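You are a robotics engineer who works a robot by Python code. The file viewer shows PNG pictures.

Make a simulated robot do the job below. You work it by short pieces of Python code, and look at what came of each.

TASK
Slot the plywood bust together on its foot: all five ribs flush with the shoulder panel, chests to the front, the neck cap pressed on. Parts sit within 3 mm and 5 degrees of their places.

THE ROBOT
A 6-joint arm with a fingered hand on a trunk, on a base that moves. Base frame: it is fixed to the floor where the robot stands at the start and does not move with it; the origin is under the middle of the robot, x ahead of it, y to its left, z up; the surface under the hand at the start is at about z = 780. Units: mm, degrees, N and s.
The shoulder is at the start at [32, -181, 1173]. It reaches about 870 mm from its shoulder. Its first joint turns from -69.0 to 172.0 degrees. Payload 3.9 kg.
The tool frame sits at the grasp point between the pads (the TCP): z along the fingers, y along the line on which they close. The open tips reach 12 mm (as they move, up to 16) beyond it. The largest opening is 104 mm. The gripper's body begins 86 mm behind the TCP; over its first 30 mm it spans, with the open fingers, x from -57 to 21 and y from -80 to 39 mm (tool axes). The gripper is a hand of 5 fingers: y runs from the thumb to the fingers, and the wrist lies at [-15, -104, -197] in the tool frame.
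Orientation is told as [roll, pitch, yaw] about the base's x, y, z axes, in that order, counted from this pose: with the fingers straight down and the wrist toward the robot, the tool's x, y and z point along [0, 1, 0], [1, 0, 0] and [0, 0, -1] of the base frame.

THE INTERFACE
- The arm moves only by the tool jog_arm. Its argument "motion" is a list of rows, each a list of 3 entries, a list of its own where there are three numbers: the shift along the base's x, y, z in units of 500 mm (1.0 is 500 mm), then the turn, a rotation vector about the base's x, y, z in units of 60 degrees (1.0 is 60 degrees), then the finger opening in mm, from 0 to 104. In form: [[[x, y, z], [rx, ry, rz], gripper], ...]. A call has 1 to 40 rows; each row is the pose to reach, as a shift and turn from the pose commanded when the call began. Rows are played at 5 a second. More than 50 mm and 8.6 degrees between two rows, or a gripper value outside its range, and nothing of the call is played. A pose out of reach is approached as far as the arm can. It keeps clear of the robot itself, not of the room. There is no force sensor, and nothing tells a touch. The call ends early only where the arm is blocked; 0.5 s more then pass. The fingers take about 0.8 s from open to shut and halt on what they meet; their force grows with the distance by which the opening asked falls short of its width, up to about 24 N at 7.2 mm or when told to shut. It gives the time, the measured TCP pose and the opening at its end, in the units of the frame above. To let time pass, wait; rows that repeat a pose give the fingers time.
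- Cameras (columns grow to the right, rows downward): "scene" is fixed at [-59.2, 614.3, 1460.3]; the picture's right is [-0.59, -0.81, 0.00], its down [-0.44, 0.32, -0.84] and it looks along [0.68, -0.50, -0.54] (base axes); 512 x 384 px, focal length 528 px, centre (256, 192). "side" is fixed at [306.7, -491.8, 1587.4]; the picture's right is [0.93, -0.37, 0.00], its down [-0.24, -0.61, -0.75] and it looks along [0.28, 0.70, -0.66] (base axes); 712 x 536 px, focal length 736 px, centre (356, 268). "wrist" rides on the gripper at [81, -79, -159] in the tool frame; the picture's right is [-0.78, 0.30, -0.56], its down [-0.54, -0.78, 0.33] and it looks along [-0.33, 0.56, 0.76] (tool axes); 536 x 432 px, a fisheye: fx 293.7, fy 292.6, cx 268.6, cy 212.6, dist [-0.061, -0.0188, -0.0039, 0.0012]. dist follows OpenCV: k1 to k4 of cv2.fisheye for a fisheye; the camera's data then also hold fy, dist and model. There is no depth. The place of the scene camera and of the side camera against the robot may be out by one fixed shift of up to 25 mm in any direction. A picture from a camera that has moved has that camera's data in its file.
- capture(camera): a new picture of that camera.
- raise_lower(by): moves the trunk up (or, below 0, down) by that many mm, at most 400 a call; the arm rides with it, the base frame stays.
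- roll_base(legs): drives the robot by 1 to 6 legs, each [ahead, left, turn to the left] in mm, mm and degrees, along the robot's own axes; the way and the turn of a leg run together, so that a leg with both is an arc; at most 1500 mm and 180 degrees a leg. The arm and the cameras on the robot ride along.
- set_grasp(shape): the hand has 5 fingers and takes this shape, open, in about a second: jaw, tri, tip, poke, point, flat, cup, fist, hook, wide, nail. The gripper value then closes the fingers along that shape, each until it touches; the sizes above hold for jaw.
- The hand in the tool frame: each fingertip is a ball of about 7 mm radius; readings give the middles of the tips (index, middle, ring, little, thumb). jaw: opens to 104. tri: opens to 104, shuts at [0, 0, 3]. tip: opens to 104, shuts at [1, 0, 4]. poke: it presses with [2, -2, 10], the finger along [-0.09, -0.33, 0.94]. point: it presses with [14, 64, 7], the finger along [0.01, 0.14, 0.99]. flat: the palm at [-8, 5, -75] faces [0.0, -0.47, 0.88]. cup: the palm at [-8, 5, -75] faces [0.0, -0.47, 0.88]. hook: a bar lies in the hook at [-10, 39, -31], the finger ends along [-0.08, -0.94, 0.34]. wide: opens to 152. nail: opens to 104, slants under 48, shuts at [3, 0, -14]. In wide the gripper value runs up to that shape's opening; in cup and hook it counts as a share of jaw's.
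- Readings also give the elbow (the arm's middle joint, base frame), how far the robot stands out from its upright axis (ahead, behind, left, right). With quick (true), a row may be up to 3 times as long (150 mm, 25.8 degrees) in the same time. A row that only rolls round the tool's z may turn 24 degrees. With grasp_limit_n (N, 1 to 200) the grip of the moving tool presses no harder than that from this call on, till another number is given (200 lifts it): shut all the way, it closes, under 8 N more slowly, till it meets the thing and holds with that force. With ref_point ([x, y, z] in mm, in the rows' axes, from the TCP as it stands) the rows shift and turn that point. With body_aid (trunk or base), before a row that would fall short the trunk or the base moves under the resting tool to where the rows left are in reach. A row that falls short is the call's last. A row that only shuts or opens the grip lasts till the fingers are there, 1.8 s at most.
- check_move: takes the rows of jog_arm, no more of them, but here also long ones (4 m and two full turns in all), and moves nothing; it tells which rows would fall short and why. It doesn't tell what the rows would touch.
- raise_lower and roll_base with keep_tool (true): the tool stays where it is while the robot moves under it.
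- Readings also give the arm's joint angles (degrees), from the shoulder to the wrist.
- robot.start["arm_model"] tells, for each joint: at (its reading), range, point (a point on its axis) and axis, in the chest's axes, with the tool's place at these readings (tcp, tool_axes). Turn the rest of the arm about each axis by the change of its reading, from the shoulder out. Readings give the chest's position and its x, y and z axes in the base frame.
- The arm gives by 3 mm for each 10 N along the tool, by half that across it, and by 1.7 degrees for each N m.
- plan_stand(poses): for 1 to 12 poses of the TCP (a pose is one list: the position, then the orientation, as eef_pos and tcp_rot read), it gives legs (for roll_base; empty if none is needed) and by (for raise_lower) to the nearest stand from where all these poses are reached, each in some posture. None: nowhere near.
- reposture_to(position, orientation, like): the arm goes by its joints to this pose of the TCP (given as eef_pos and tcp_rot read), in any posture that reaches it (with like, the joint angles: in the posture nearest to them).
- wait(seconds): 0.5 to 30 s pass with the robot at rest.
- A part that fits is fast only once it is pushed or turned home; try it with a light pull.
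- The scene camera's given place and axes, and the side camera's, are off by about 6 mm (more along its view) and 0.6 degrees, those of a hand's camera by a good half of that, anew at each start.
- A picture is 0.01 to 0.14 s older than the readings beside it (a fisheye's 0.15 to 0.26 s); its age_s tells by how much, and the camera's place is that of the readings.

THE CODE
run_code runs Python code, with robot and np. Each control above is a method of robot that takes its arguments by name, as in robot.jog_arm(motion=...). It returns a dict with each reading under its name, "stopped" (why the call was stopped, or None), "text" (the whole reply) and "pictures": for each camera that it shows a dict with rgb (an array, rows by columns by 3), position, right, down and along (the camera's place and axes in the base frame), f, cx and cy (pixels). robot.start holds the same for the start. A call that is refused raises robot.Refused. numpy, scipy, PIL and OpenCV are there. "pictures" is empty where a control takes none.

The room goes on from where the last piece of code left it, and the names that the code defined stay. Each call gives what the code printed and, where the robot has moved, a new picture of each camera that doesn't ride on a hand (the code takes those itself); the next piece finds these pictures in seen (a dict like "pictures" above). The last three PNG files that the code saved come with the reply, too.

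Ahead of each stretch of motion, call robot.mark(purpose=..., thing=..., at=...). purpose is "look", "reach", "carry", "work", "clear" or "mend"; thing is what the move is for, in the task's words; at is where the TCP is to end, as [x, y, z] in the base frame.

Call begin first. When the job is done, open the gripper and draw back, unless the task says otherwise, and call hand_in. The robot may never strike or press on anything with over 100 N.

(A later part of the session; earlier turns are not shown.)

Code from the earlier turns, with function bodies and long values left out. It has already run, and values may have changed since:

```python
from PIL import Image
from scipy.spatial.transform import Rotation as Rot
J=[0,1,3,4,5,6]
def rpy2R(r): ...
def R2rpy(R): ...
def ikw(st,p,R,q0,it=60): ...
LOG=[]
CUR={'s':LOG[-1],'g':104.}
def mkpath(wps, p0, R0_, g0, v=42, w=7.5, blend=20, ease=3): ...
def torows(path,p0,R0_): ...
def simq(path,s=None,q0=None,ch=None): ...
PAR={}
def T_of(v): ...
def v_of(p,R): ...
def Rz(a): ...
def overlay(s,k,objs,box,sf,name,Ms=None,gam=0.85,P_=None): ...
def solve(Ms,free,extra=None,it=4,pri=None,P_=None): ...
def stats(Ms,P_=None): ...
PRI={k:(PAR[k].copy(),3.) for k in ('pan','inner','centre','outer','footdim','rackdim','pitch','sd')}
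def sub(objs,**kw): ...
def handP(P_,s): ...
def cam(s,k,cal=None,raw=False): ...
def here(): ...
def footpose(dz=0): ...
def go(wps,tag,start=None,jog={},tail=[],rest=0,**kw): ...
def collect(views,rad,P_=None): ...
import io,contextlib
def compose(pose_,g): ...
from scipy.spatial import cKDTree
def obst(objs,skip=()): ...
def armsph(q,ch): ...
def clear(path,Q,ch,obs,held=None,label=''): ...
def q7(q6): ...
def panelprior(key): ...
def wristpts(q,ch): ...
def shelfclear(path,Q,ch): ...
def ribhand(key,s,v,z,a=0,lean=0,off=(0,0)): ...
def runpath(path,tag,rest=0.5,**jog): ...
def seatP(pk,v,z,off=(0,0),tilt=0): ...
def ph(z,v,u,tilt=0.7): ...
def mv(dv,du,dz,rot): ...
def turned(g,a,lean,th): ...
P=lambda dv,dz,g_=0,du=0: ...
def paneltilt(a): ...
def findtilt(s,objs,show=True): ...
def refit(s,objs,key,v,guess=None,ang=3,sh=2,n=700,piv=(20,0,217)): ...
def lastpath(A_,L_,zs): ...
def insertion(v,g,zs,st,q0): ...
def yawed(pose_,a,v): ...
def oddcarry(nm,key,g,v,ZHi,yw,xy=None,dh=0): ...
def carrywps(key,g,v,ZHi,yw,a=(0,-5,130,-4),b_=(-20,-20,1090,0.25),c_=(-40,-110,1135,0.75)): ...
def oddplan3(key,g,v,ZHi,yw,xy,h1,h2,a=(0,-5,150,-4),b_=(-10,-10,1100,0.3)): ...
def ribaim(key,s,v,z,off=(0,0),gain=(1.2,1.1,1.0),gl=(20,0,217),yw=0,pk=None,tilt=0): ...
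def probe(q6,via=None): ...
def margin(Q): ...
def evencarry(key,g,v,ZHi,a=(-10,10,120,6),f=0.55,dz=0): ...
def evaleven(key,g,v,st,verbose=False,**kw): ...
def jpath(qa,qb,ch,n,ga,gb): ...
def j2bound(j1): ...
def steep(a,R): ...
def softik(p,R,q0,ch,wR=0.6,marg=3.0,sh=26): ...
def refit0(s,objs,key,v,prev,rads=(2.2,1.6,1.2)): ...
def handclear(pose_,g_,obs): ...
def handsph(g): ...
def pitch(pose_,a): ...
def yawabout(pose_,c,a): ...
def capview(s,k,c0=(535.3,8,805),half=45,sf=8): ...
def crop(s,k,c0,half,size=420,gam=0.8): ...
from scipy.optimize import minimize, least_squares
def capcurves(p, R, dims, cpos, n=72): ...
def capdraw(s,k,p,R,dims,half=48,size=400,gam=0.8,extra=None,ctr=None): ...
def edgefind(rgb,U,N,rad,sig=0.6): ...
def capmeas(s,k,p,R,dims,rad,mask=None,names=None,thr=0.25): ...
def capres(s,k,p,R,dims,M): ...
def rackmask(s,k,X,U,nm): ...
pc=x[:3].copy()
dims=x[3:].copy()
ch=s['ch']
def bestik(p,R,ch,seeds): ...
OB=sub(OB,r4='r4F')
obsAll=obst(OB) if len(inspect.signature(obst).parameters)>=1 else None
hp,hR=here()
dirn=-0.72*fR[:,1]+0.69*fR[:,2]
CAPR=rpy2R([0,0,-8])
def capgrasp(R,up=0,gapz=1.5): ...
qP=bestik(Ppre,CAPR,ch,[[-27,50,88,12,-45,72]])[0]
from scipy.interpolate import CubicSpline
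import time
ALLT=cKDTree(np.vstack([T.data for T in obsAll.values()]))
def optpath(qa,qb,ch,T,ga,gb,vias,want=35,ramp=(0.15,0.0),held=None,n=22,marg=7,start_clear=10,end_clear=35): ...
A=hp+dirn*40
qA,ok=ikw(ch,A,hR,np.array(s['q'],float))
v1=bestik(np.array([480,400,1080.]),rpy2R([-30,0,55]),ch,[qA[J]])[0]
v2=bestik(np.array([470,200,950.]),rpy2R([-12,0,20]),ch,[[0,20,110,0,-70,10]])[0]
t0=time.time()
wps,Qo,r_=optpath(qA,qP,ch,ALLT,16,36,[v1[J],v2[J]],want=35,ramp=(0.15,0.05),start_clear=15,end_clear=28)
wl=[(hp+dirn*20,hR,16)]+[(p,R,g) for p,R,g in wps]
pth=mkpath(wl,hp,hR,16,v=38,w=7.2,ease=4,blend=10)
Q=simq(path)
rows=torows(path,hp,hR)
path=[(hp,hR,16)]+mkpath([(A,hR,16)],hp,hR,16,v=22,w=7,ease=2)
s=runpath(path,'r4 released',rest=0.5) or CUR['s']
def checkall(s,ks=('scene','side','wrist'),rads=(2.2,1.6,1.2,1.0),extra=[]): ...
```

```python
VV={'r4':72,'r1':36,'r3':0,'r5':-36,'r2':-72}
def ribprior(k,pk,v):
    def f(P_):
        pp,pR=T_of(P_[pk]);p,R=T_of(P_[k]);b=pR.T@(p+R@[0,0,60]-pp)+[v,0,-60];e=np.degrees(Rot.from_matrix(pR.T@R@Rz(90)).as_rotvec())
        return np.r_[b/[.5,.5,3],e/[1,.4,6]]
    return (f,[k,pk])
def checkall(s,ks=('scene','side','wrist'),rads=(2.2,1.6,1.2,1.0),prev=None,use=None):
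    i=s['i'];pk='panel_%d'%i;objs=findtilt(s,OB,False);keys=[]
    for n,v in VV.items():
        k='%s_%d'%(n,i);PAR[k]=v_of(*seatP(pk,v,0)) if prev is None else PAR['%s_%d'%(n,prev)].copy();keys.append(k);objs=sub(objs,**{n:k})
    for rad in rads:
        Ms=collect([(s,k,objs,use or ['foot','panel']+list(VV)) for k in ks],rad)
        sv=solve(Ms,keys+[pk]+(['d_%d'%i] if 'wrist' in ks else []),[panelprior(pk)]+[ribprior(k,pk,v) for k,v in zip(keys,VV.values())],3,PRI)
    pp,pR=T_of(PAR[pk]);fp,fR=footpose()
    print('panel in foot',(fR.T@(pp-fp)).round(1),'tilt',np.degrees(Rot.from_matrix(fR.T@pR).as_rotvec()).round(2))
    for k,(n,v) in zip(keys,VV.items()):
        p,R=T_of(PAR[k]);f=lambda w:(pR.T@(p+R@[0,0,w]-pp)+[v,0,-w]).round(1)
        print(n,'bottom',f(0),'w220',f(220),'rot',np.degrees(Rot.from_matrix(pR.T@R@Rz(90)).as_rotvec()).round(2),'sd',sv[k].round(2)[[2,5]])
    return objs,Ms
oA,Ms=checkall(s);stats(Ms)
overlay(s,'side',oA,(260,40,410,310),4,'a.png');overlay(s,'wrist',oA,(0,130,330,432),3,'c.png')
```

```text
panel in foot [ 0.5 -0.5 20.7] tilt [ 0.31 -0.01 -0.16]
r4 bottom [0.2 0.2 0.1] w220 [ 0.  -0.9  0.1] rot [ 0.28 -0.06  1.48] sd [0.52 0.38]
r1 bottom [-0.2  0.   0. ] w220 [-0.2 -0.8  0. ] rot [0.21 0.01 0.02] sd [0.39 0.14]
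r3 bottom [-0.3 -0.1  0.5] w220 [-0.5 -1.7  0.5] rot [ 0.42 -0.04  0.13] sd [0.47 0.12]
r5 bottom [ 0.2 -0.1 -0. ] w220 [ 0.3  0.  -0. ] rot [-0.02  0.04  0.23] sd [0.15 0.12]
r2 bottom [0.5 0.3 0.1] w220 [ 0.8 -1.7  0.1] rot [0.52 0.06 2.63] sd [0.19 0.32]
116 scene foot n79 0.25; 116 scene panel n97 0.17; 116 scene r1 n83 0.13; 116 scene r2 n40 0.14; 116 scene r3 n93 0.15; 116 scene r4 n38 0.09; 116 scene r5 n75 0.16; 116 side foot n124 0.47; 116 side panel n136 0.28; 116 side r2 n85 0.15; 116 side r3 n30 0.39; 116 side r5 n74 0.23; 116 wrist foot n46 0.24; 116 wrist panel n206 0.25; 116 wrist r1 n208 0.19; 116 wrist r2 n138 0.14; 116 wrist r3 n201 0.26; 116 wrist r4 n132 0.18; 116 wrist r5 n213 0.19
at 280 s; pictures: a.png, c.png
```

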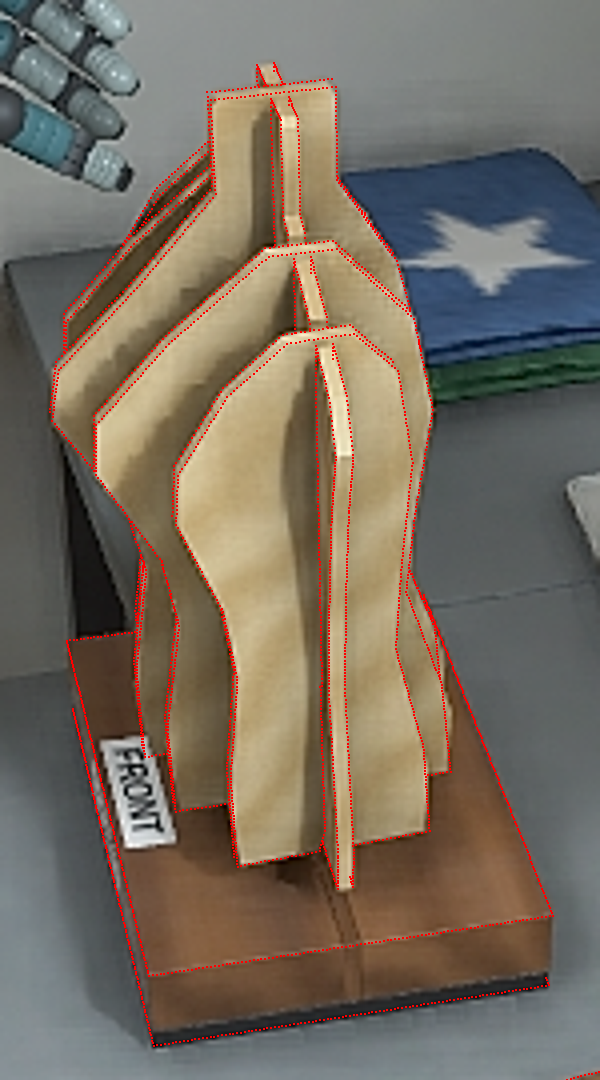

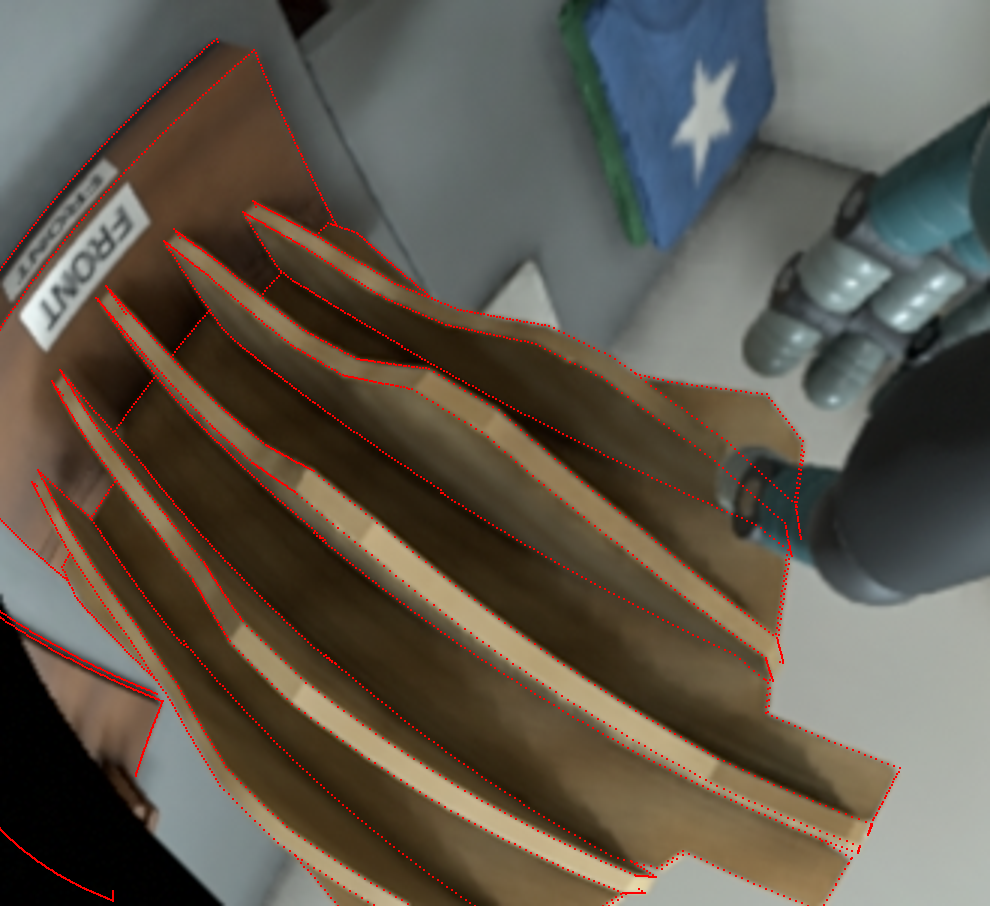

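```python
for n in VV: PAR[n+'F']=PAR['%s_116'%n].copy()
PAR['panelG']=PAR['panel_116'].copy();OB=sub(OB,panel='panelG');obsAll=obst(OB)
hp,hR=here()
path=mkpath([(p,R,g) for p,R,g in wps[1:]],hp,hR,16,v=40,w=7.4,ease=3,blend=12)
Q=simq(path);print(len(path),margin(Q),shelfclear(path,Q,ch).min(0),Q[-1].round());clear(path,Q,ch,obsAll)
assert margin(Q)>4
robot.mark(purpose='reach',thing='neck cap',at=[float(x) for x in capgrasp(CAPR).round()])
s=runpath(path,'cap pre',rest=0.5) or CUR['s']
W=Image.new('RGB',(3*530,530))
for i,k in enumerate(('side','scene','wrist')): W.paste(capdraw(s,k,pc,np.eye(3),dims,70,530),(530*i,0))
W.save('a.png');Image.fromarray(s['wrist']['rgb']).resize((1072,864)).save('c.png')
```

```text
18 6.469722381223401 [ 72.11 281.88] [-38.  63.  92.  12. -36.  84.   1.]
 {'hand-r1': (17.6, 0), 'hand-r4': (24.4, 0), 'hand-r3': (29.7, 3), 'hand-r2': (31.3, 7), 'hand-r5': (34.1, 6), 'hand-panel': (40.9, 0), 'hand-rack': (56.2, 17), 'arm-table': (59.2, 17)}
cap pre 117 t 285.2 stopped None | hand [533.24  12.03 852.82] [ 0.01 -0.03 -7.81] | read [531.9  12.1 853.2] [-0.1  0.  -7.9] gap 32.6 q [-40.5  64.1  93.9  10.4 -36.7  87.5] base [-49.8, 312.5, 37.1] chest z 1344.3
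at 285 s; pictures: scene, side, a.png, c.png
```

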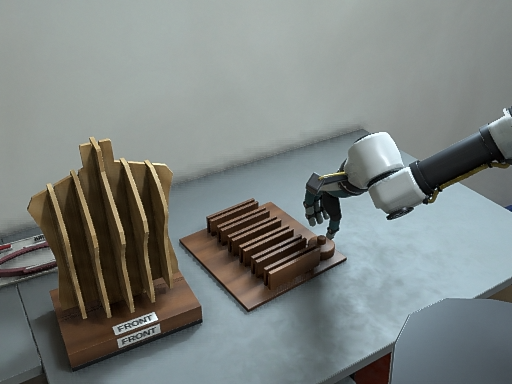

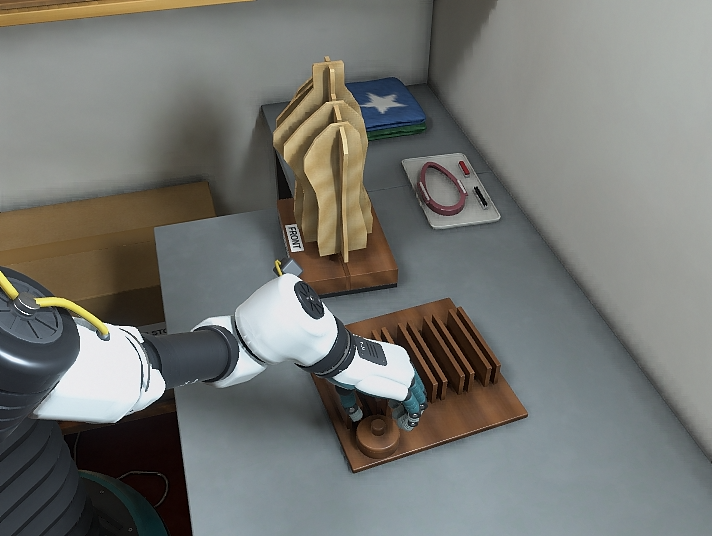

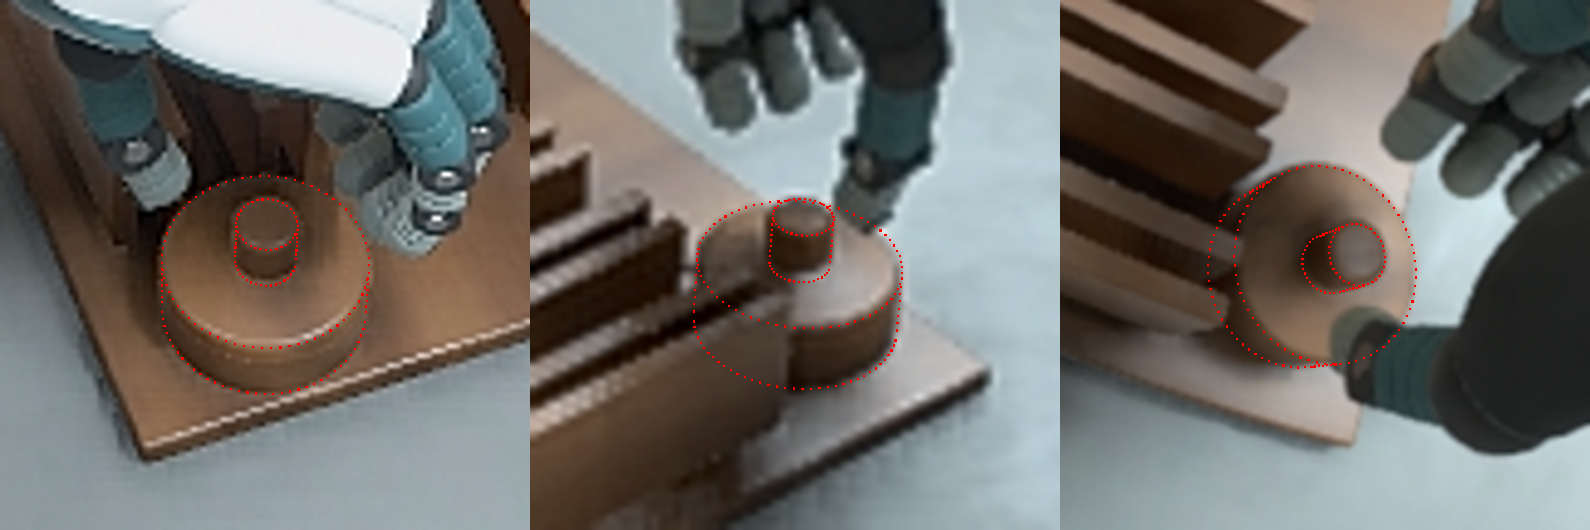

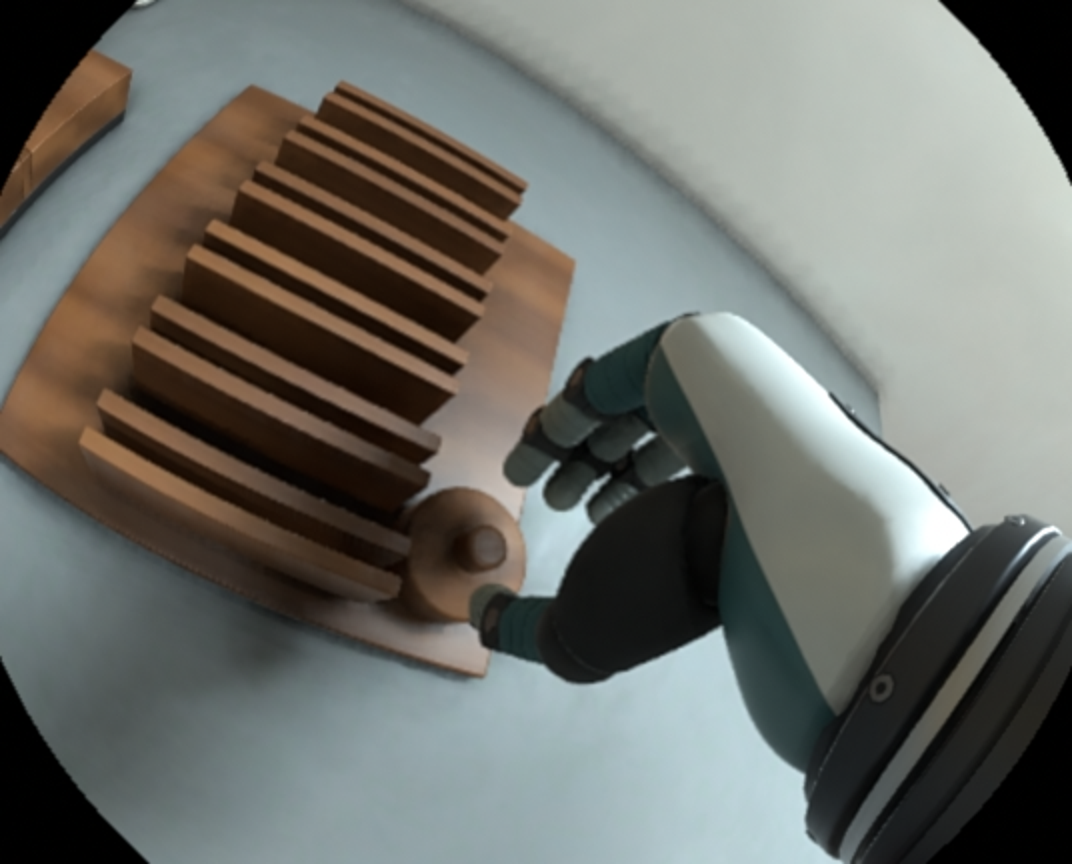

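```python
def capcurves(p,R,dims,cpos,n=72):
    R1,h1,R2,h2=dims[:4];hk=dims[4] if len(dims)>4 else h1+2.3
    cl=R.T@(cpos-p);a0=np.arctan2(cl[1],cl[0]);out={}
    def circ(r,z,a): return np.c_[r*np.cos(a),r*np.sin(a),np.full(len(a),z)]
    full=a0+np.linspace(-np.pi,np.pi,n,endpoint=False);half=a0+np.linspace(-1.3,1.3,n//2)
    out['top']=circ(R1,h1,full) if cl[2]>h1 else circ(R1,h1,half)
    out['bot']=circ(R1,0,half) if cl[2]>0 else circ(R1,0,full)
    out['ktop']=circ(R2,h2,full[::2]);out['kbot']=circ(R2,hk,half[::2])
    d=np.hypot(cl[0],cl[1])
    for nm,r,za,zb in (('s',R1,0,h1),('k',R2,hk,h2)):
        if d>r*1.2:
            for sg in (1,-1):
                a=a0+sg*np.arccos(r/d);z=np.linspace(za+1.5,zb-1.5,8);out[nm+('L' if sg>0 else 'R')]=np.c_[np.full(8,r*np.cos(a)),np.full(8,r*np.sin(a)),z]
    return {k:p+X@R.T for k,X in out.items()}
def handmask(s,k,X,U,nm,grow=2.5):
    c=cam(s,k);hp,hR=handP(PAR,s);H=handsph(s['gap']+2)[:-3];C=hp+H[:,:3]@hR.T
    D=X-c['position'];L=np.linalg.norm(D,axis=1);D=D/L[:,None];t=(C-c['position'])@D.T
    d2=((C-c['position'])**2).sum(1)[:,None]-t**2
    return ~((d2<(H[:,3:4]+grow)**2)&(t<L[None]+3)&(t>30)).any(0)
m2=lambda s,k,X,U,nm: rackmask(s,k,X,U,nm)&handmask(s,k,X,U,nm)
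vs=[(LOG[i],'side') for i in (107,112,116)]+[(LOG[107],'scene'),(LOG[116],'scene'),(LOG[88],'wrist'),(LOG[105],'wrist'),(s,'wrist')]
x=np.r_[pc,dims[:4],22.5,0,0,0];d0=PAR['d_117'].copy();print(d0)
def setx(x): PAR['d_117'][:3]=d0[:3]+x[8:11]
for rad in (1.6,1.3,1.0,1.0):
    setx(x);Ms_=[capmeas(s_,k,x[:3],np.eye(3),x[3:8],rad,m2) for s_,k in vs]
    wts=[0.5]*3+[0.7,0.7,0.3,0.3,0.7]
    def f(x):
        setx(x);return np.concatenate([w*capres(s_,k,x[:3],np.eye(3),x[3:8],M) for (s_,k),M,w in zip(vs,Ms_,wts)]+[x[8:11]*0.3])
    r=least_squares(f,x,loss='soft_l1',f_scale=0.15);x=r.x;print(x.round(2),np.median(np.abs(r.fun)).round(3),len(r.fun))
setx(x);pc=x[:3].copy();dims=x[3:8].copy()
W=Image.new('RGB',(3*530,530))
for i,(s_,k) in enumerate([(LOG[116],'side'),(LOG[116],'scene'),(s,'wrist')]): W.paste(capdraw(s_,k,pc,np.eye(3),dims,42,530),(530*i,0))
W.save('a.png');print(here()[0],s['tips'])
```

```text
[-0.05  0.02 -0.04 -0.16 -0.33 -0.17]
[534.88   7.98 788.56  26.71  20.03   7.96  35.46  22.61  -0.01   0.63  -0.37] 0.12 1332
[534.9    7.96 788.53  26.69  20.06   8.07  35.63  22.78   0.07   0.42  -5.78] 0.117 1293
[534.86   7.95 788.55  26.69  20.1    8.12  35.65  22.85  -0.19   0.59  -4.66] 0.107 1223
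[534.86   7.95 788.54  26.68  20.12   8.13  35.69  22.86  -0.34   0.67  -4.92] 0.106 1225
[533.08  11.71 852.65] [[  6.7  24.2   5. ]
 [-11.5  23.5   4.1]
 [-28.8  25.   -0.5]
 [-41.5  27.1 -11.3]
 [ -0.4 -23.5   3.5]]
at 285 s; pictures: a.png
```

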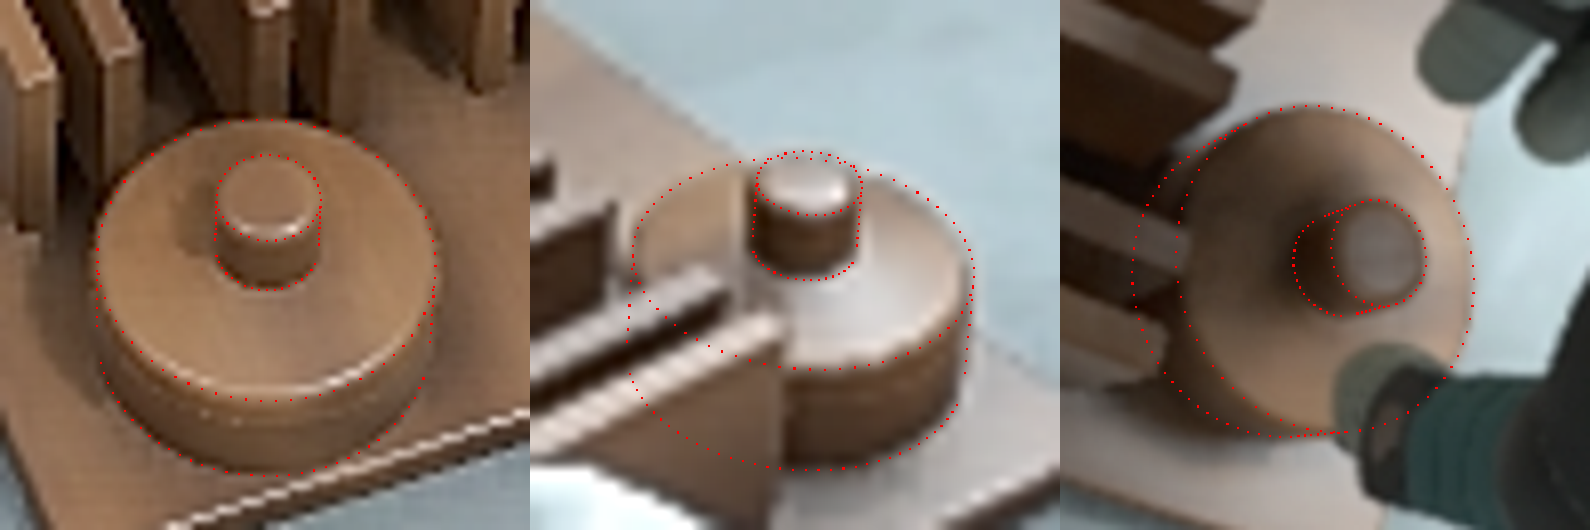

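```python
PAR['d_117']=d0.copy()
x=np.r_[pc,dims,0,0,0]
def setx(x): PAR['d_117'][3:]=d0[3:]+x[8:11]
for rad in (1.6,1.3,1.0,1.0):
    setx(x);Ms_=[capmeas(s_,k,x[:3],np.eye(3),x[3:8],rad,m2) for s_,k in vs]
    def f(x):
        setx(x);return np.concatenate([w*capres(s_,k,x[:3],np.eye(3),x[3:8],M) for (s_,k),M,w in zip(vs,Ms_,wts)]+[x[8:11]*0.3])
    r=least_squares(f,x,loss='soft_l1',f_scale=0.15);x=r.x;print(x.round(2),np.median(np.abs(r.fun)).round(3),len(r.fun))
setx(x);pc=x[:3].copy();dims=x[3:8].copy()
W=Image.new('RGB',(3*530,530))
for i,(s_,k) in enumerate([(LOG[116],'side'),(LOG[116],'scene'),(s,'wrist')]): W.paste(capdraw(s_,k,pc,np.eye(3),dims,42,530),(530*i,0))
W.save('a.png');print(here()[0])
```

```text
[534.87   7.98 788.53  26.68  20.02   8.    35.52  22.66  -0.49  -0.27  -0.66] 0.117 1340
[534.87   7.97 788.55  26.68  20.02   8.06  35.57  22.74  -0.73  -0.38  -0.34] 0.113 1300
[534.84   7.96 788.58  26.7   20.02   8.12  35.61  22.81  -0.84  -0.4   -0.09] 0.105 1231
[534.84   7.96 788.57  26.69  20.05   8.13  35.67  22.8   -0.89  -0.43  -0.01] 0.103 1232
[532.19  11.28 852.65]
at 285 s; pictures: a.png
```

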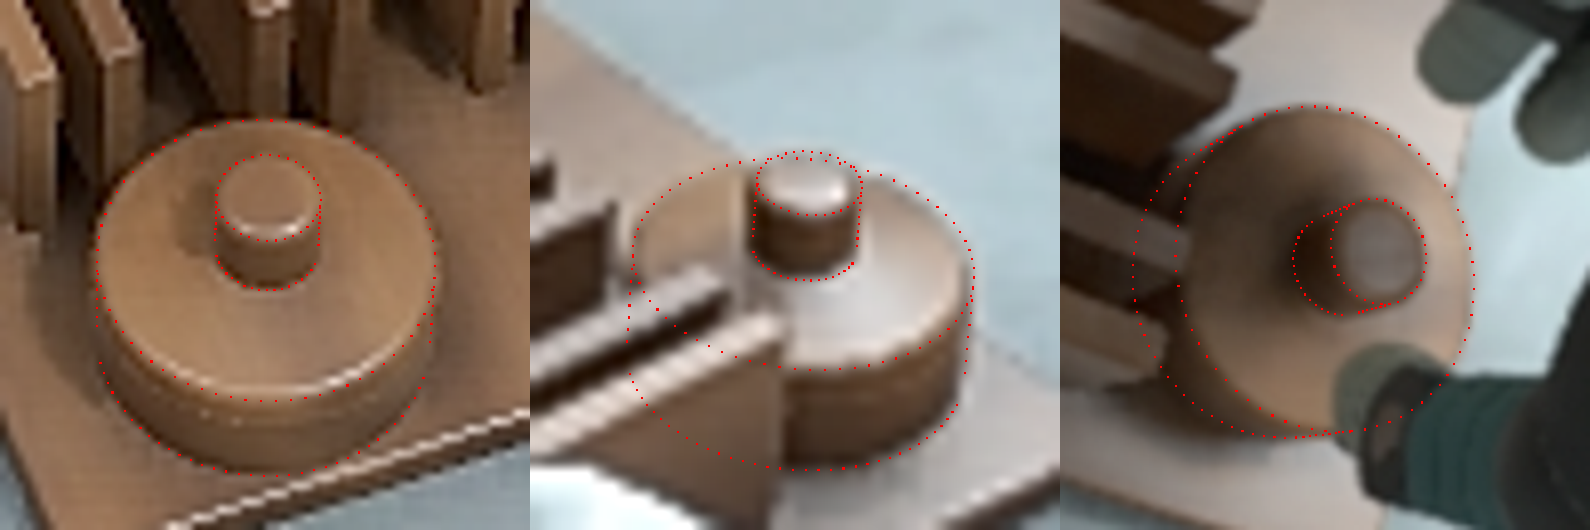

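```python
hcap=22.3
CAPR=rpy2R([0,-2,-8])
def capgrasp(R,up=0,gapz=1.0):
    top=pc+[0,0,hcap];return top+[0,0,7+gapz+up]-R@np.array([-2.3,0.5,3.5])
Pg=capgrasp(CAPR);print(Pg.round(1))
hp,hR=here()
path=mkpath([(Pg+[0,0,16],CAPR,30),(Pg,CAPR,28)],hp,hR,CUR['g'],v=10,w=2,ease=2,blend=5)
path+=[(Pg,CAPR,28),(Pg,CAPR,0)]
Q=simq(path);print(len(path),margin(Q));clear(path[:-1],Q[:-1],ch,obsAll)
robot.mark(purpose='reach',thing='neck cap',at=[float(x) for x in Pg.round()])
s=runpath(path,'cap gripped',rest=0.5,grasp_limit_n=14) or CUR['s']
print(s['tips'],here()[0].round(1))
W=Image.new('RGB',(3*530,530))
for i,k in enumerate(('side','scene','wrist')): W.paste(capdraw(s,k,pc,np.eye(3),dims,50,530),(530*i,0))
W.save('a.png')
```

```text
[534.5  10.3 822.4]
7 27.955607080559133
 {'hand-rack': (26.2, 4), 'arm-table': (29.2, 5)}
cap gripped 118 t 288.0 stopped None | hand [536.14  12.31 823.49] [-0.04 -2.05 -7.99] | read [535.8  13.5 823.4] [ 0.  -2.1 -8.1] gap 5.9 q [-31.4  53.   87.7   7.  -36.3  76.7] base [-49.8, 312.5, 37.1] chest z 1345.2
[[  5.7   9.4   4.1]
 [-10.1  11.    4.8]
 [-27.5   4.3  -0.2]
 [-42.1   5.2 -12.2]
 [  0.9 -13.4   3. ]] [536.5  12.5 823.1]
at 288 s; pictures: scene, side, a.png
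```

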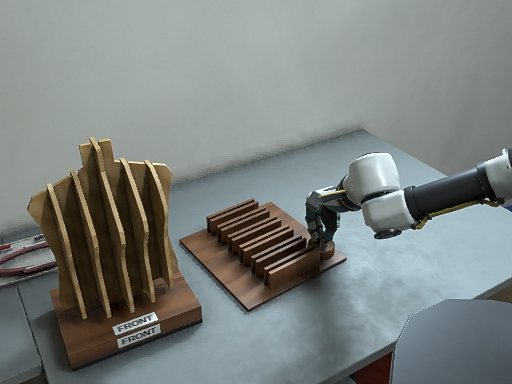

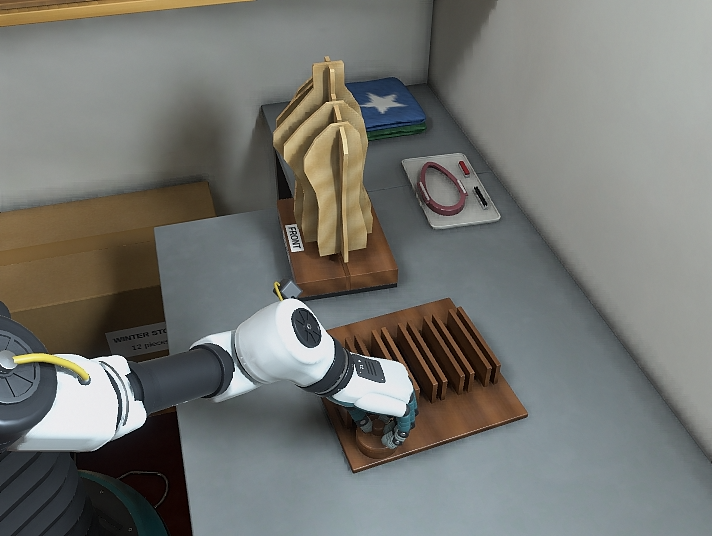

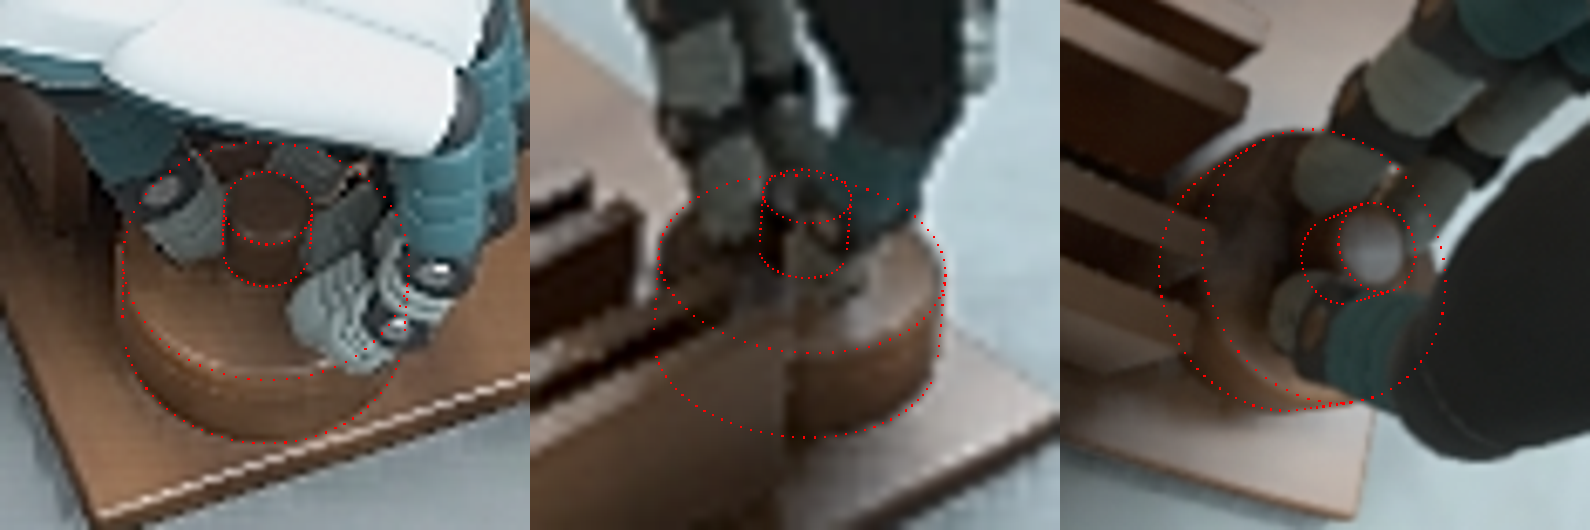

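```python
def capfit(s,p0,R0_,ks=('side','scene','wrist'),rads=(2,1.5,1.2,1.0),mask=None,w={'side':0.7,'scene':0.7,'wrist':0.7},prior=(0.05,0.05),show=True):
    x=np.zeros(5);T=lambda x:(p0+x[:3]+R0_@[0,0,20]-Rot.from_rotvec(np.radians([x[3],x[4],0])).as_matrix()@R0_@[0,0,20],Rot.from_rotvec(np.radians([x[3],x[4],0])).as_matrix()@R0_)
    for rad in rads:
        Ms_=[capmeas(s,k,*T(x),dims,rad,mask or m2) for k in ks]
        f=lambda x: np.concatenate([w[k]*capres(s,k,*T(x),dims,M) for k,M in zip(ks,Ms_)]+[x[:3]*prior[0],x[3:]*prior[1]])
        r=least_squares(f,x,loss='soft_l1',f_scale=0.15);x=r.x
    p,R=T(x);C=np.sqrt(np.diag(np.linalg.inv(r.jac.T@r.jac)))*0.3
    if show: print('cap',p.round(1),'axis tilt (deg toward x,y)',np.degrees(R[:2,2]).round(1),'res',np.median(np.abs(r.fun)).round(2),'n',[sum(v[0].sum() for v in M.values()) for M in Ms_],'sd',C.round(2))
    return p,R
p_,R_=capfit(s,pc,np.eye(3))
hp,hR=here();HC=(hR.T@(p_-hp),hR.T@R_);print('in hand',HC[0].round(1),'knob axis',HC[1][:,2].round(3))
held=np.array([[*(HC[0]+HC[1]@[16*np.cos(a),16*np.sin(a),10]),14] for a in np.arange(0,6.2,np.pi/4)])
pp,pR=T_of(PAR['panel_116']);p3,R3=T_of(PAR['r3_116'])
print('neck top panel',(pp+pR@[0,0,280]).round(1),'rib',(p3+R3@[0,0,280]).round(1))
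NR=rpy2R([0,-2,12]);hov=pp+pR@[0,-1.5,280+13]-NR@HC[0]
qH=bestik(hov,NR,ch,[[45,10,90,0,-100,20]])[0];print(hov.round(1),qH[J].round(),margin(np.r_[qH[J],1][None]))
L1=hp+[0,-2,42];qL,ok=ikw(ch,L1,hR,np.array(s['q'],float))
qH2,ok=ikw(ch,hov+[-3,-12,16],NR,qH)
t0=time.time();v1=bestik(np.array([560,190,1080.]),rpy2R([0,-2,2]),ch,[[0,25,100,0,-80,45]])[0]
wps,Qo,r_=optpath(qL,qH2,ch,ALLT,0,0,[v1[J]],want=32,ramp=(0.1,0.12),start_clear=5,end_clear=22,held=held);print(time.time()-t0)
for P_,q in zip(wps,Qo):
    S=P_[0]+held[:,:3]@P_[1].T
    print(P_[0].round(),R2rpy(P_[1]).round(),q.round().astype(int).tolist(),round(margin(np.r_[q,1][None])),'cap clear',round((ALLT.query(S)[0]-14).min()))
```

```text
cap [533.6   9.6 787.9] axis tilt (deg toward x,y) [ 1.5 -1.6] res 0.16 n [np.int64(86), np.int64(80), np.int64(54)] sd [0.11 0.1  0.23 0.48 0.43]
in hand [-3.3 -3.7 35.1] knob axis [-0.03  0.07 -1.  ]
neck top panel [ 610.8  392.3 1121.7] rib [ 608.7  393.2 1122.2]
[ 610.9  396.3 1169.9] [  46.   10.   93.   -6. -103.   17.] 12.357607823277519
Traceback (most recent call last):
  File "code219", line 19, in <module>
    t0=time.time();v1=bestik(np.array([560,190,1080.]),rpy2R([0,-2,2]),ch,[[0,25,100,0,-80,45]])[0]
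                      ~~~~~~~~~~~~~~~~~~~~~~~~~~~~~~~~~~~~~~~~~~~~~~~~~~~~~~~~~~~~~~~~~~~~~~~~~~^^^
IndexError: list index out of range
at 288 s; pictures: none, as the robot has not moved
```

```python
t0=time.time()
wps,Qo,r_=optpath(qL,qH2,ch,ALLT,0,0,[((qL+qH2)/2)[J]+[0,0,15,0,-10,0]],want=32,ramp=(0.1,0.12),start_clear=5,end_clear=22,held=held);print(time.time()-t0)
for P_,q in zip(wps,Qo):
    S=P_[0]+held[:,:3]@P_[1].T
    print(P_[0].round(),R2rpy(P_[1]).round(),q.round().astype(int).tolist(),round(margin(np.r_[q,1][None])),'cap clear',round((ALLT.query(S)[0]-14).min()))
```

```text
15.39496660232544
[537.  11. 865.] [-0. -2. -8.] [-43, 67, 93, 7, -35, 94] 23 cap clear 39
[568.  52. 901.] [-0. -6. -8.] [-33, 64, 98, 9, -45, 86] 24 cap clear 76
[591.  91. 943.] [-0. -8. -8.] [-23, 61, 102, 11, -55, 78] 21 cap clear 116
[605. 126. 987.] [-0. -9. -8.] [-14, 58, 106, 13, -64, 70] 19 cap clear 147
[ 613.  158. 1032.] [ -1. -10.  -6.] [-5, 55, 109, 14, -73, 63] 17 cap clear 107
[ 616.  184. 1074.] [ -1. -10.  -4.] [4, 52, 111, 15, -81, 56] 15 cap clear 77
[ 615.  206. 1111.] [ -1. -10.  -2.] [11, 48, 113, 15, -88, 49] 14 cap clear 67
[ 613.  225. 1141.] [ -1. -10.  -0.] [18, 44, 114, 15, -93, 44] 13 cap clear 68
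[ 612.  242. 1163.] [ -0. -10.   2.] [24, 40, 113, 13, -98, 38] 14 cap clear 75
[ 612.  260. 1177.] [-0. -9.  3.] [29, 36, 112, 12, -101, 34] 14 cap clear 81
[ 613.  279. 1185.] [ 0. -8.  5.] [34, 31, 110, 9, -103, 30] 12 cap clear 74
[ 614.  301. 1188.] [ 1. -7.  6.] [38, 26, 106, 6, -104, 26] 11 cap clear 56
[ 614.  326. 1188.] [ 1. -5.  8.] [41, 22, 103, 3, -105, 23] 10 cap clear 38
[ 612.  354. 1187.] [ 1. -4. 10.] [44, 17, 99, -1, -105, 20] 10 cap clear 26
[ 608.  384. 1186.] [ 0. -2. 12.] [47, 12, 95, -4, -106, 17] 9 cap clear 25
at 288 s; pictures: none, as the robot has not moved
```

```python
wl=[(hp+[0,-1,20],hR,0)]+[(p,R,0) for p,R,g in wps]+[(hov,NR,0)]
path=mkpath(wl,hp,hR,0,v=36,w=6,ease=4,blend=14)
Q=simq(path);print(len(path),margin(Q),shelfclear(path,Q,ch).min(0),Q[-1].round());clear(path,Q,ch,obsAll,held=held[:,:3])
print([P_[0].round().astype(int).tolist() for P_ in path[:4]+path[-5:]])
assert margin(Q)>4 and shelfclear(path,Q,ch).min()>15
robot.mark(purpose='carry',thing='neck cap',at=[float(x) for x in hov.round()])
s=runpath(path,'cap hover',rest=0.8) or CUR['s']
hp,hR=here();print(s['tips'],hp.round(1))
p_,R_=compose((hp,hR),HC)
W=Image.new('RGB',(3*530,530))
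for i,k in enumerate(('side','scene','wrist')): W.paste(capdraw(s,k,p_,R_,dims,55,530,ctr=p_+[0,0,5]),(530*i,0))
W.save('a.png');Image.fromarray(s['wrist']['rgb']).resize((1072,864)).save('c.png')
```

```text
20 9.664904642861288 [169.53 188.29] [  46.   10.   93.   -6. -102.   17.    1.]
 {'part-rack': (20.0, 0), 'part-r3': (21.7, 19), 'part-panel': (22.7, 19), 'hand-rack': (35.7, 0), 'hand-r3': (37.8, 19), 'hand-panel': (38.0, 19), 'arm-table': (38.8, 0), 'part-r5': (66.1, 19), 'part-r1': (66.2, 19)}
[[536, 12, 832], [537, 11, 850], [543, 19, 872], [560, 42, 893], [614, 315, 1188], [613, 350, 1187], [609, 376, 1186], [610, 391, 1177], [611, 396, 1170]]
cap hover 119 t 293.9 stopped None | hand [ 612.15  393.23 1167.44] [-0.1  -2.24 12.07] | read [ 612.1  393.5 1170.1] [-0.1 -2.4 12. ] gap 4.7 q [  45.6    9.8   94.8   -6.3 -103.3   16.8] base [-49.8, 312.5, 37.1] chest z 1343.8
[[  6.1   9.1   4.7]
 [-10.7  12.4   5.4]
 [-27.5   4.3  -0.2]
 [-42.1   5.2 -12.2]
 [  0.  -11.6   3. ]] [ 612.7  393.2 1168.4]
at 294 s; pictures: scene, side, a.png, c.png
```

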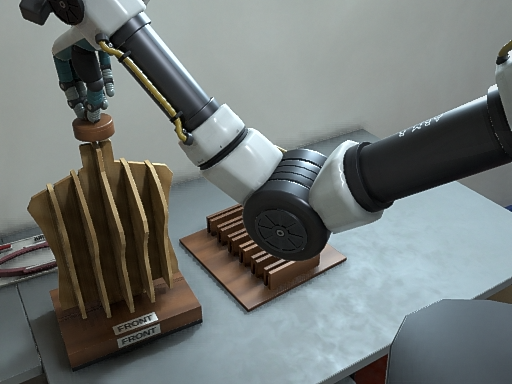

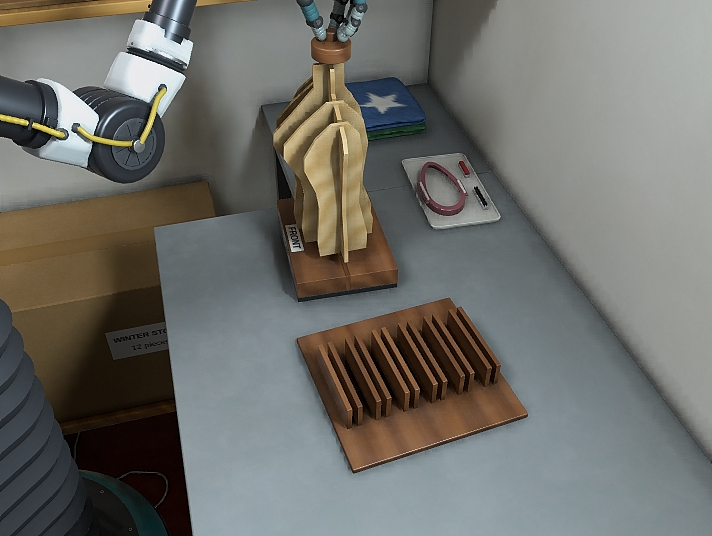

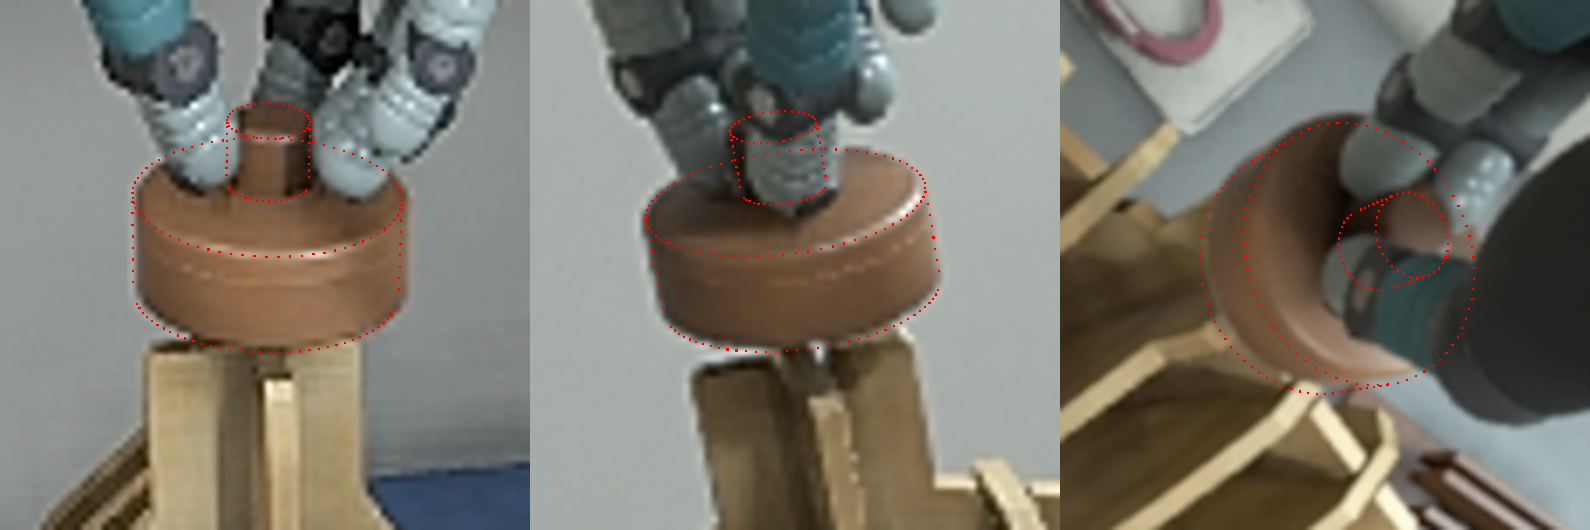

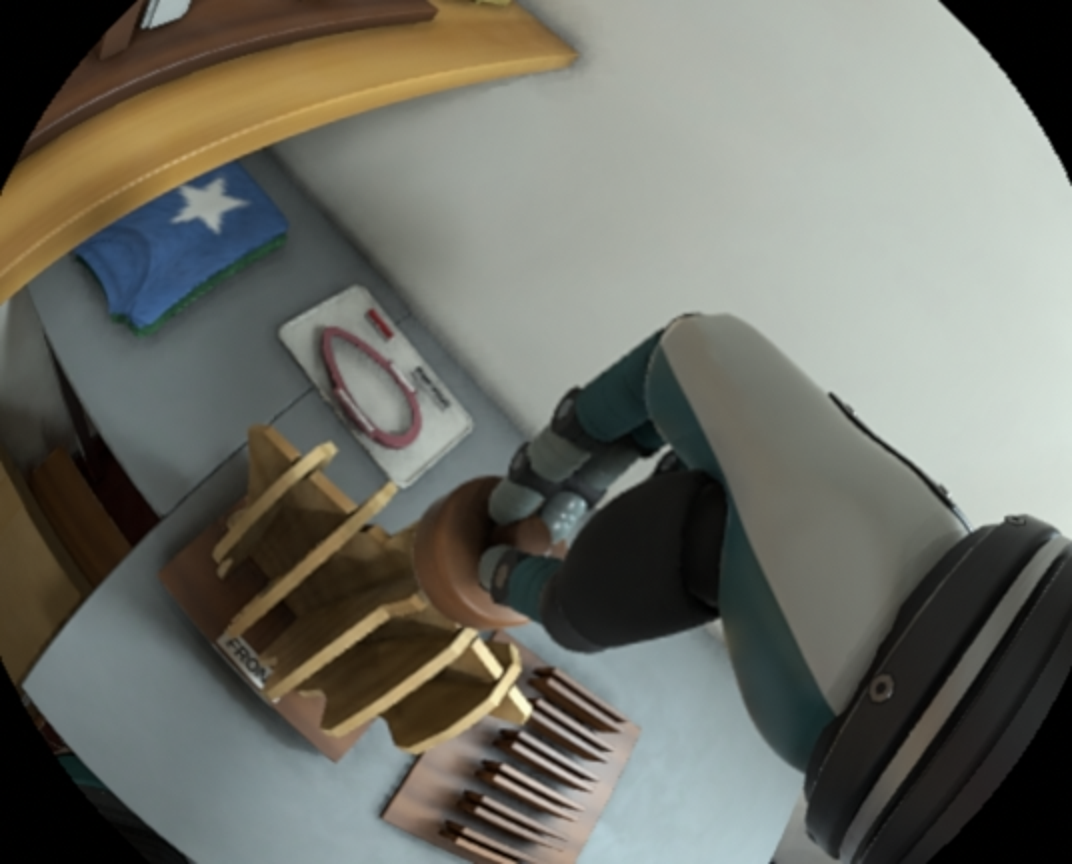

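```python
def capstate(s,prevHC,prev=116,fitbust=True,ks=('side','scene','wrist')):
    if fitbust:
        with contextlib.redirect_stdout(io.StringIO()) as o_: oA,Ms=checkall(s,prev=prev,rads=(1.6,1.2,1.0))
        L=o_.getvalue().split('\n');print(L[0]);print(L[3])
    i=s['i'] if fitbust else prev
    hp,hR=handP(PAR,s);p0,R0_=compose((hp,hR),prevHC)
    p,R=capfit(s,p0,R0_,ks=ks,mask=lambda s,k,X,U,nm:handmask(s,k,X,U,nm,2.0))
    pp,pR=T_of(PAR['panel_%d'%i]);p3,R3=T_of(PAR['r3_%d'%i]);top=pp+pR@[0,0,280]
    print('cap bottom from the panel neck top (right,back,up)',(pR.T@(p-top)).round(1),'| rib neck top',(pR.T@(p3+R3@[0,0,280]-top)).round(1),'| cap axis lean (right,back) deg',np.degrees((pR.T@R[:,2])[:2]).round(1))
    hc=(hR.T@(p-hp),hR.T@R);print('in hand',hc[0].round(1),hc[1][:,2].round(3),'TCP',hp.round(1))
    return p,R,hc
def capshow(s,p,R,half=48,name='a.png',i=None):
    W=Image.new('RGB',(3*530,530));i=i or s['i']
    pp,pR=T_of(PAR['panel_%d'%i]);p3,R3=T_of(PAR['r3_%d'%i]);z=np.arange(250,281,1.5);ex=[]
    for a in (-21.6,21.6):
        for b in (-3,3): ex+=[pp+np.c_[np.full(len(z),a),np.full(len(z),b),z]@pR.T,p3+np.c_[np.full(len(z),a),np.full(len(z),b),z]@R3.T]
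    for j,k in enumerate(('side','scene','wrist')): W.paste(capdraw(s,k,p,R,dims,half,530,ctr=p+[0,0,3],extra=ex),(530*j,0))
    W.save(name)
pC,RC,HC1=capstate(s,HC);capshow(s,pC,RC)
```

```text
panel in foot [ 0.4 -0.5 20.6] tilt [ 0.28 -0.   -0.21]
r3 bottom [-0.2  0.   0.7] w220 [-0.3 -1.8  0.7] rot [ 0.49 -0.03  0.14] sd [0.47 0.14]
cap [ 612.4  389.3 1133.2] axis tilt (deg toward x,y) [1.8 0.8] res 0.15 n [np.int64(115), np.int64(91), np.int64(77)] sd [0.09 0.08 0.1  0.29 0.36]
cap bottom from the panel neck top (right,back,up) [ 2.8  2.  11.6] | rib neck top [-0.4 -2.4  0.7] | cap axis lean (right,back) deg [-1.1  1.9]
in hand [-3.8 -1.2 34.8] [ 0.01  0.07 -1.  ] TCP [ 611.5  393.  1168. ]
at 294 s; pictures: a.png
```

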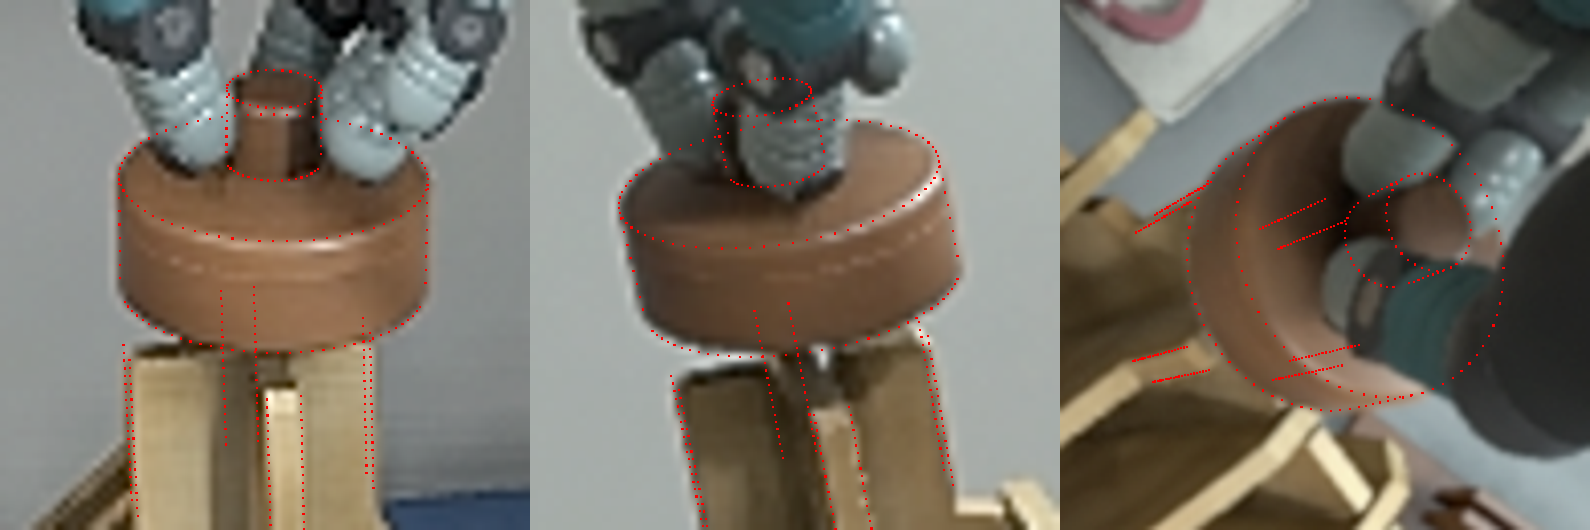

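```python
def capaim(s,pC,RC,off,i=None,gain=1.0):
    pp,pR=T_of(PAR['panel_%d'%(i or s['i'])]);top=pp+pR@[0,0,280];tp=top+pR@np.array(off,float)
    ax=np.cross(RC[:,2],pR[:,2]);dR=Rot.from_rotvec(ax*gain).as_matrix();hp,hR=handP(PAR,s)
    return tp+dR@(hp-pC),dR@hR,0
wp=capaim(s,pC,RC,(0,-1.3,4))
robot.mark(purpose='carry',thing='neck cap',at=[float(x) for x in wp[0].round()])
s=go([wp],'cap 4',v=4,w=1,ease=1,rest=0.7) or CUR['s']
pC,RC,HC2=capstate(s,HC1,prev=119);capshow(s,pC,RC)
```

```text
rows 3 ik ok True margin [109.  32.  48. 157.  13. 155.] max step 1.0 end [  43.    9.   96.   -7. -101.   17.]
cap 4 120 t 295.9 stopped None | hand [ 607.33  396.64 1161.31] [ 0.2  -4.12 12.04] | read [ 604.6  397.8 1162.3] [ 0.2 -4.3 12. ] gap 5.7 q [  43.1    8.9   97.2   -7.5 -101.4   17.3] base [-49.8, 312.5, 37.1] chest z 1343.8
panel in foot [ 0.4 -0.6 20.7] tilt [ 0.27 -0.   -0.15]
r3 bottom [-0.2 -0.1  0.7] w220 [-0.3 -1.8  0.7] rot [ 0.46 -0.03 -0.02] sd [0.49 0.14]
cap [ 608.2  393.  1125.9] axis tilt (deg toward x,y) [0.9 0.3] res 0.16 n [np.int64(115), np.int64(90), np.int64(80)] sd [0.1  0.07 0.1  0.3  0.36]
cap bottom from the panel neck top (right,back,up) [-0.2 -2.7  4.1] | rib neck top [-0.3 -2.3  0.7] | cap axis lean (right,back) deg [-0.5  1.1]
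in hand [-4.2 -1.5 35. ] [ 0.01  0.09 -1.  ] TCP [ 606.3  396.7 1160.9]
at 296 s; pictures: scene, side, a.png
```

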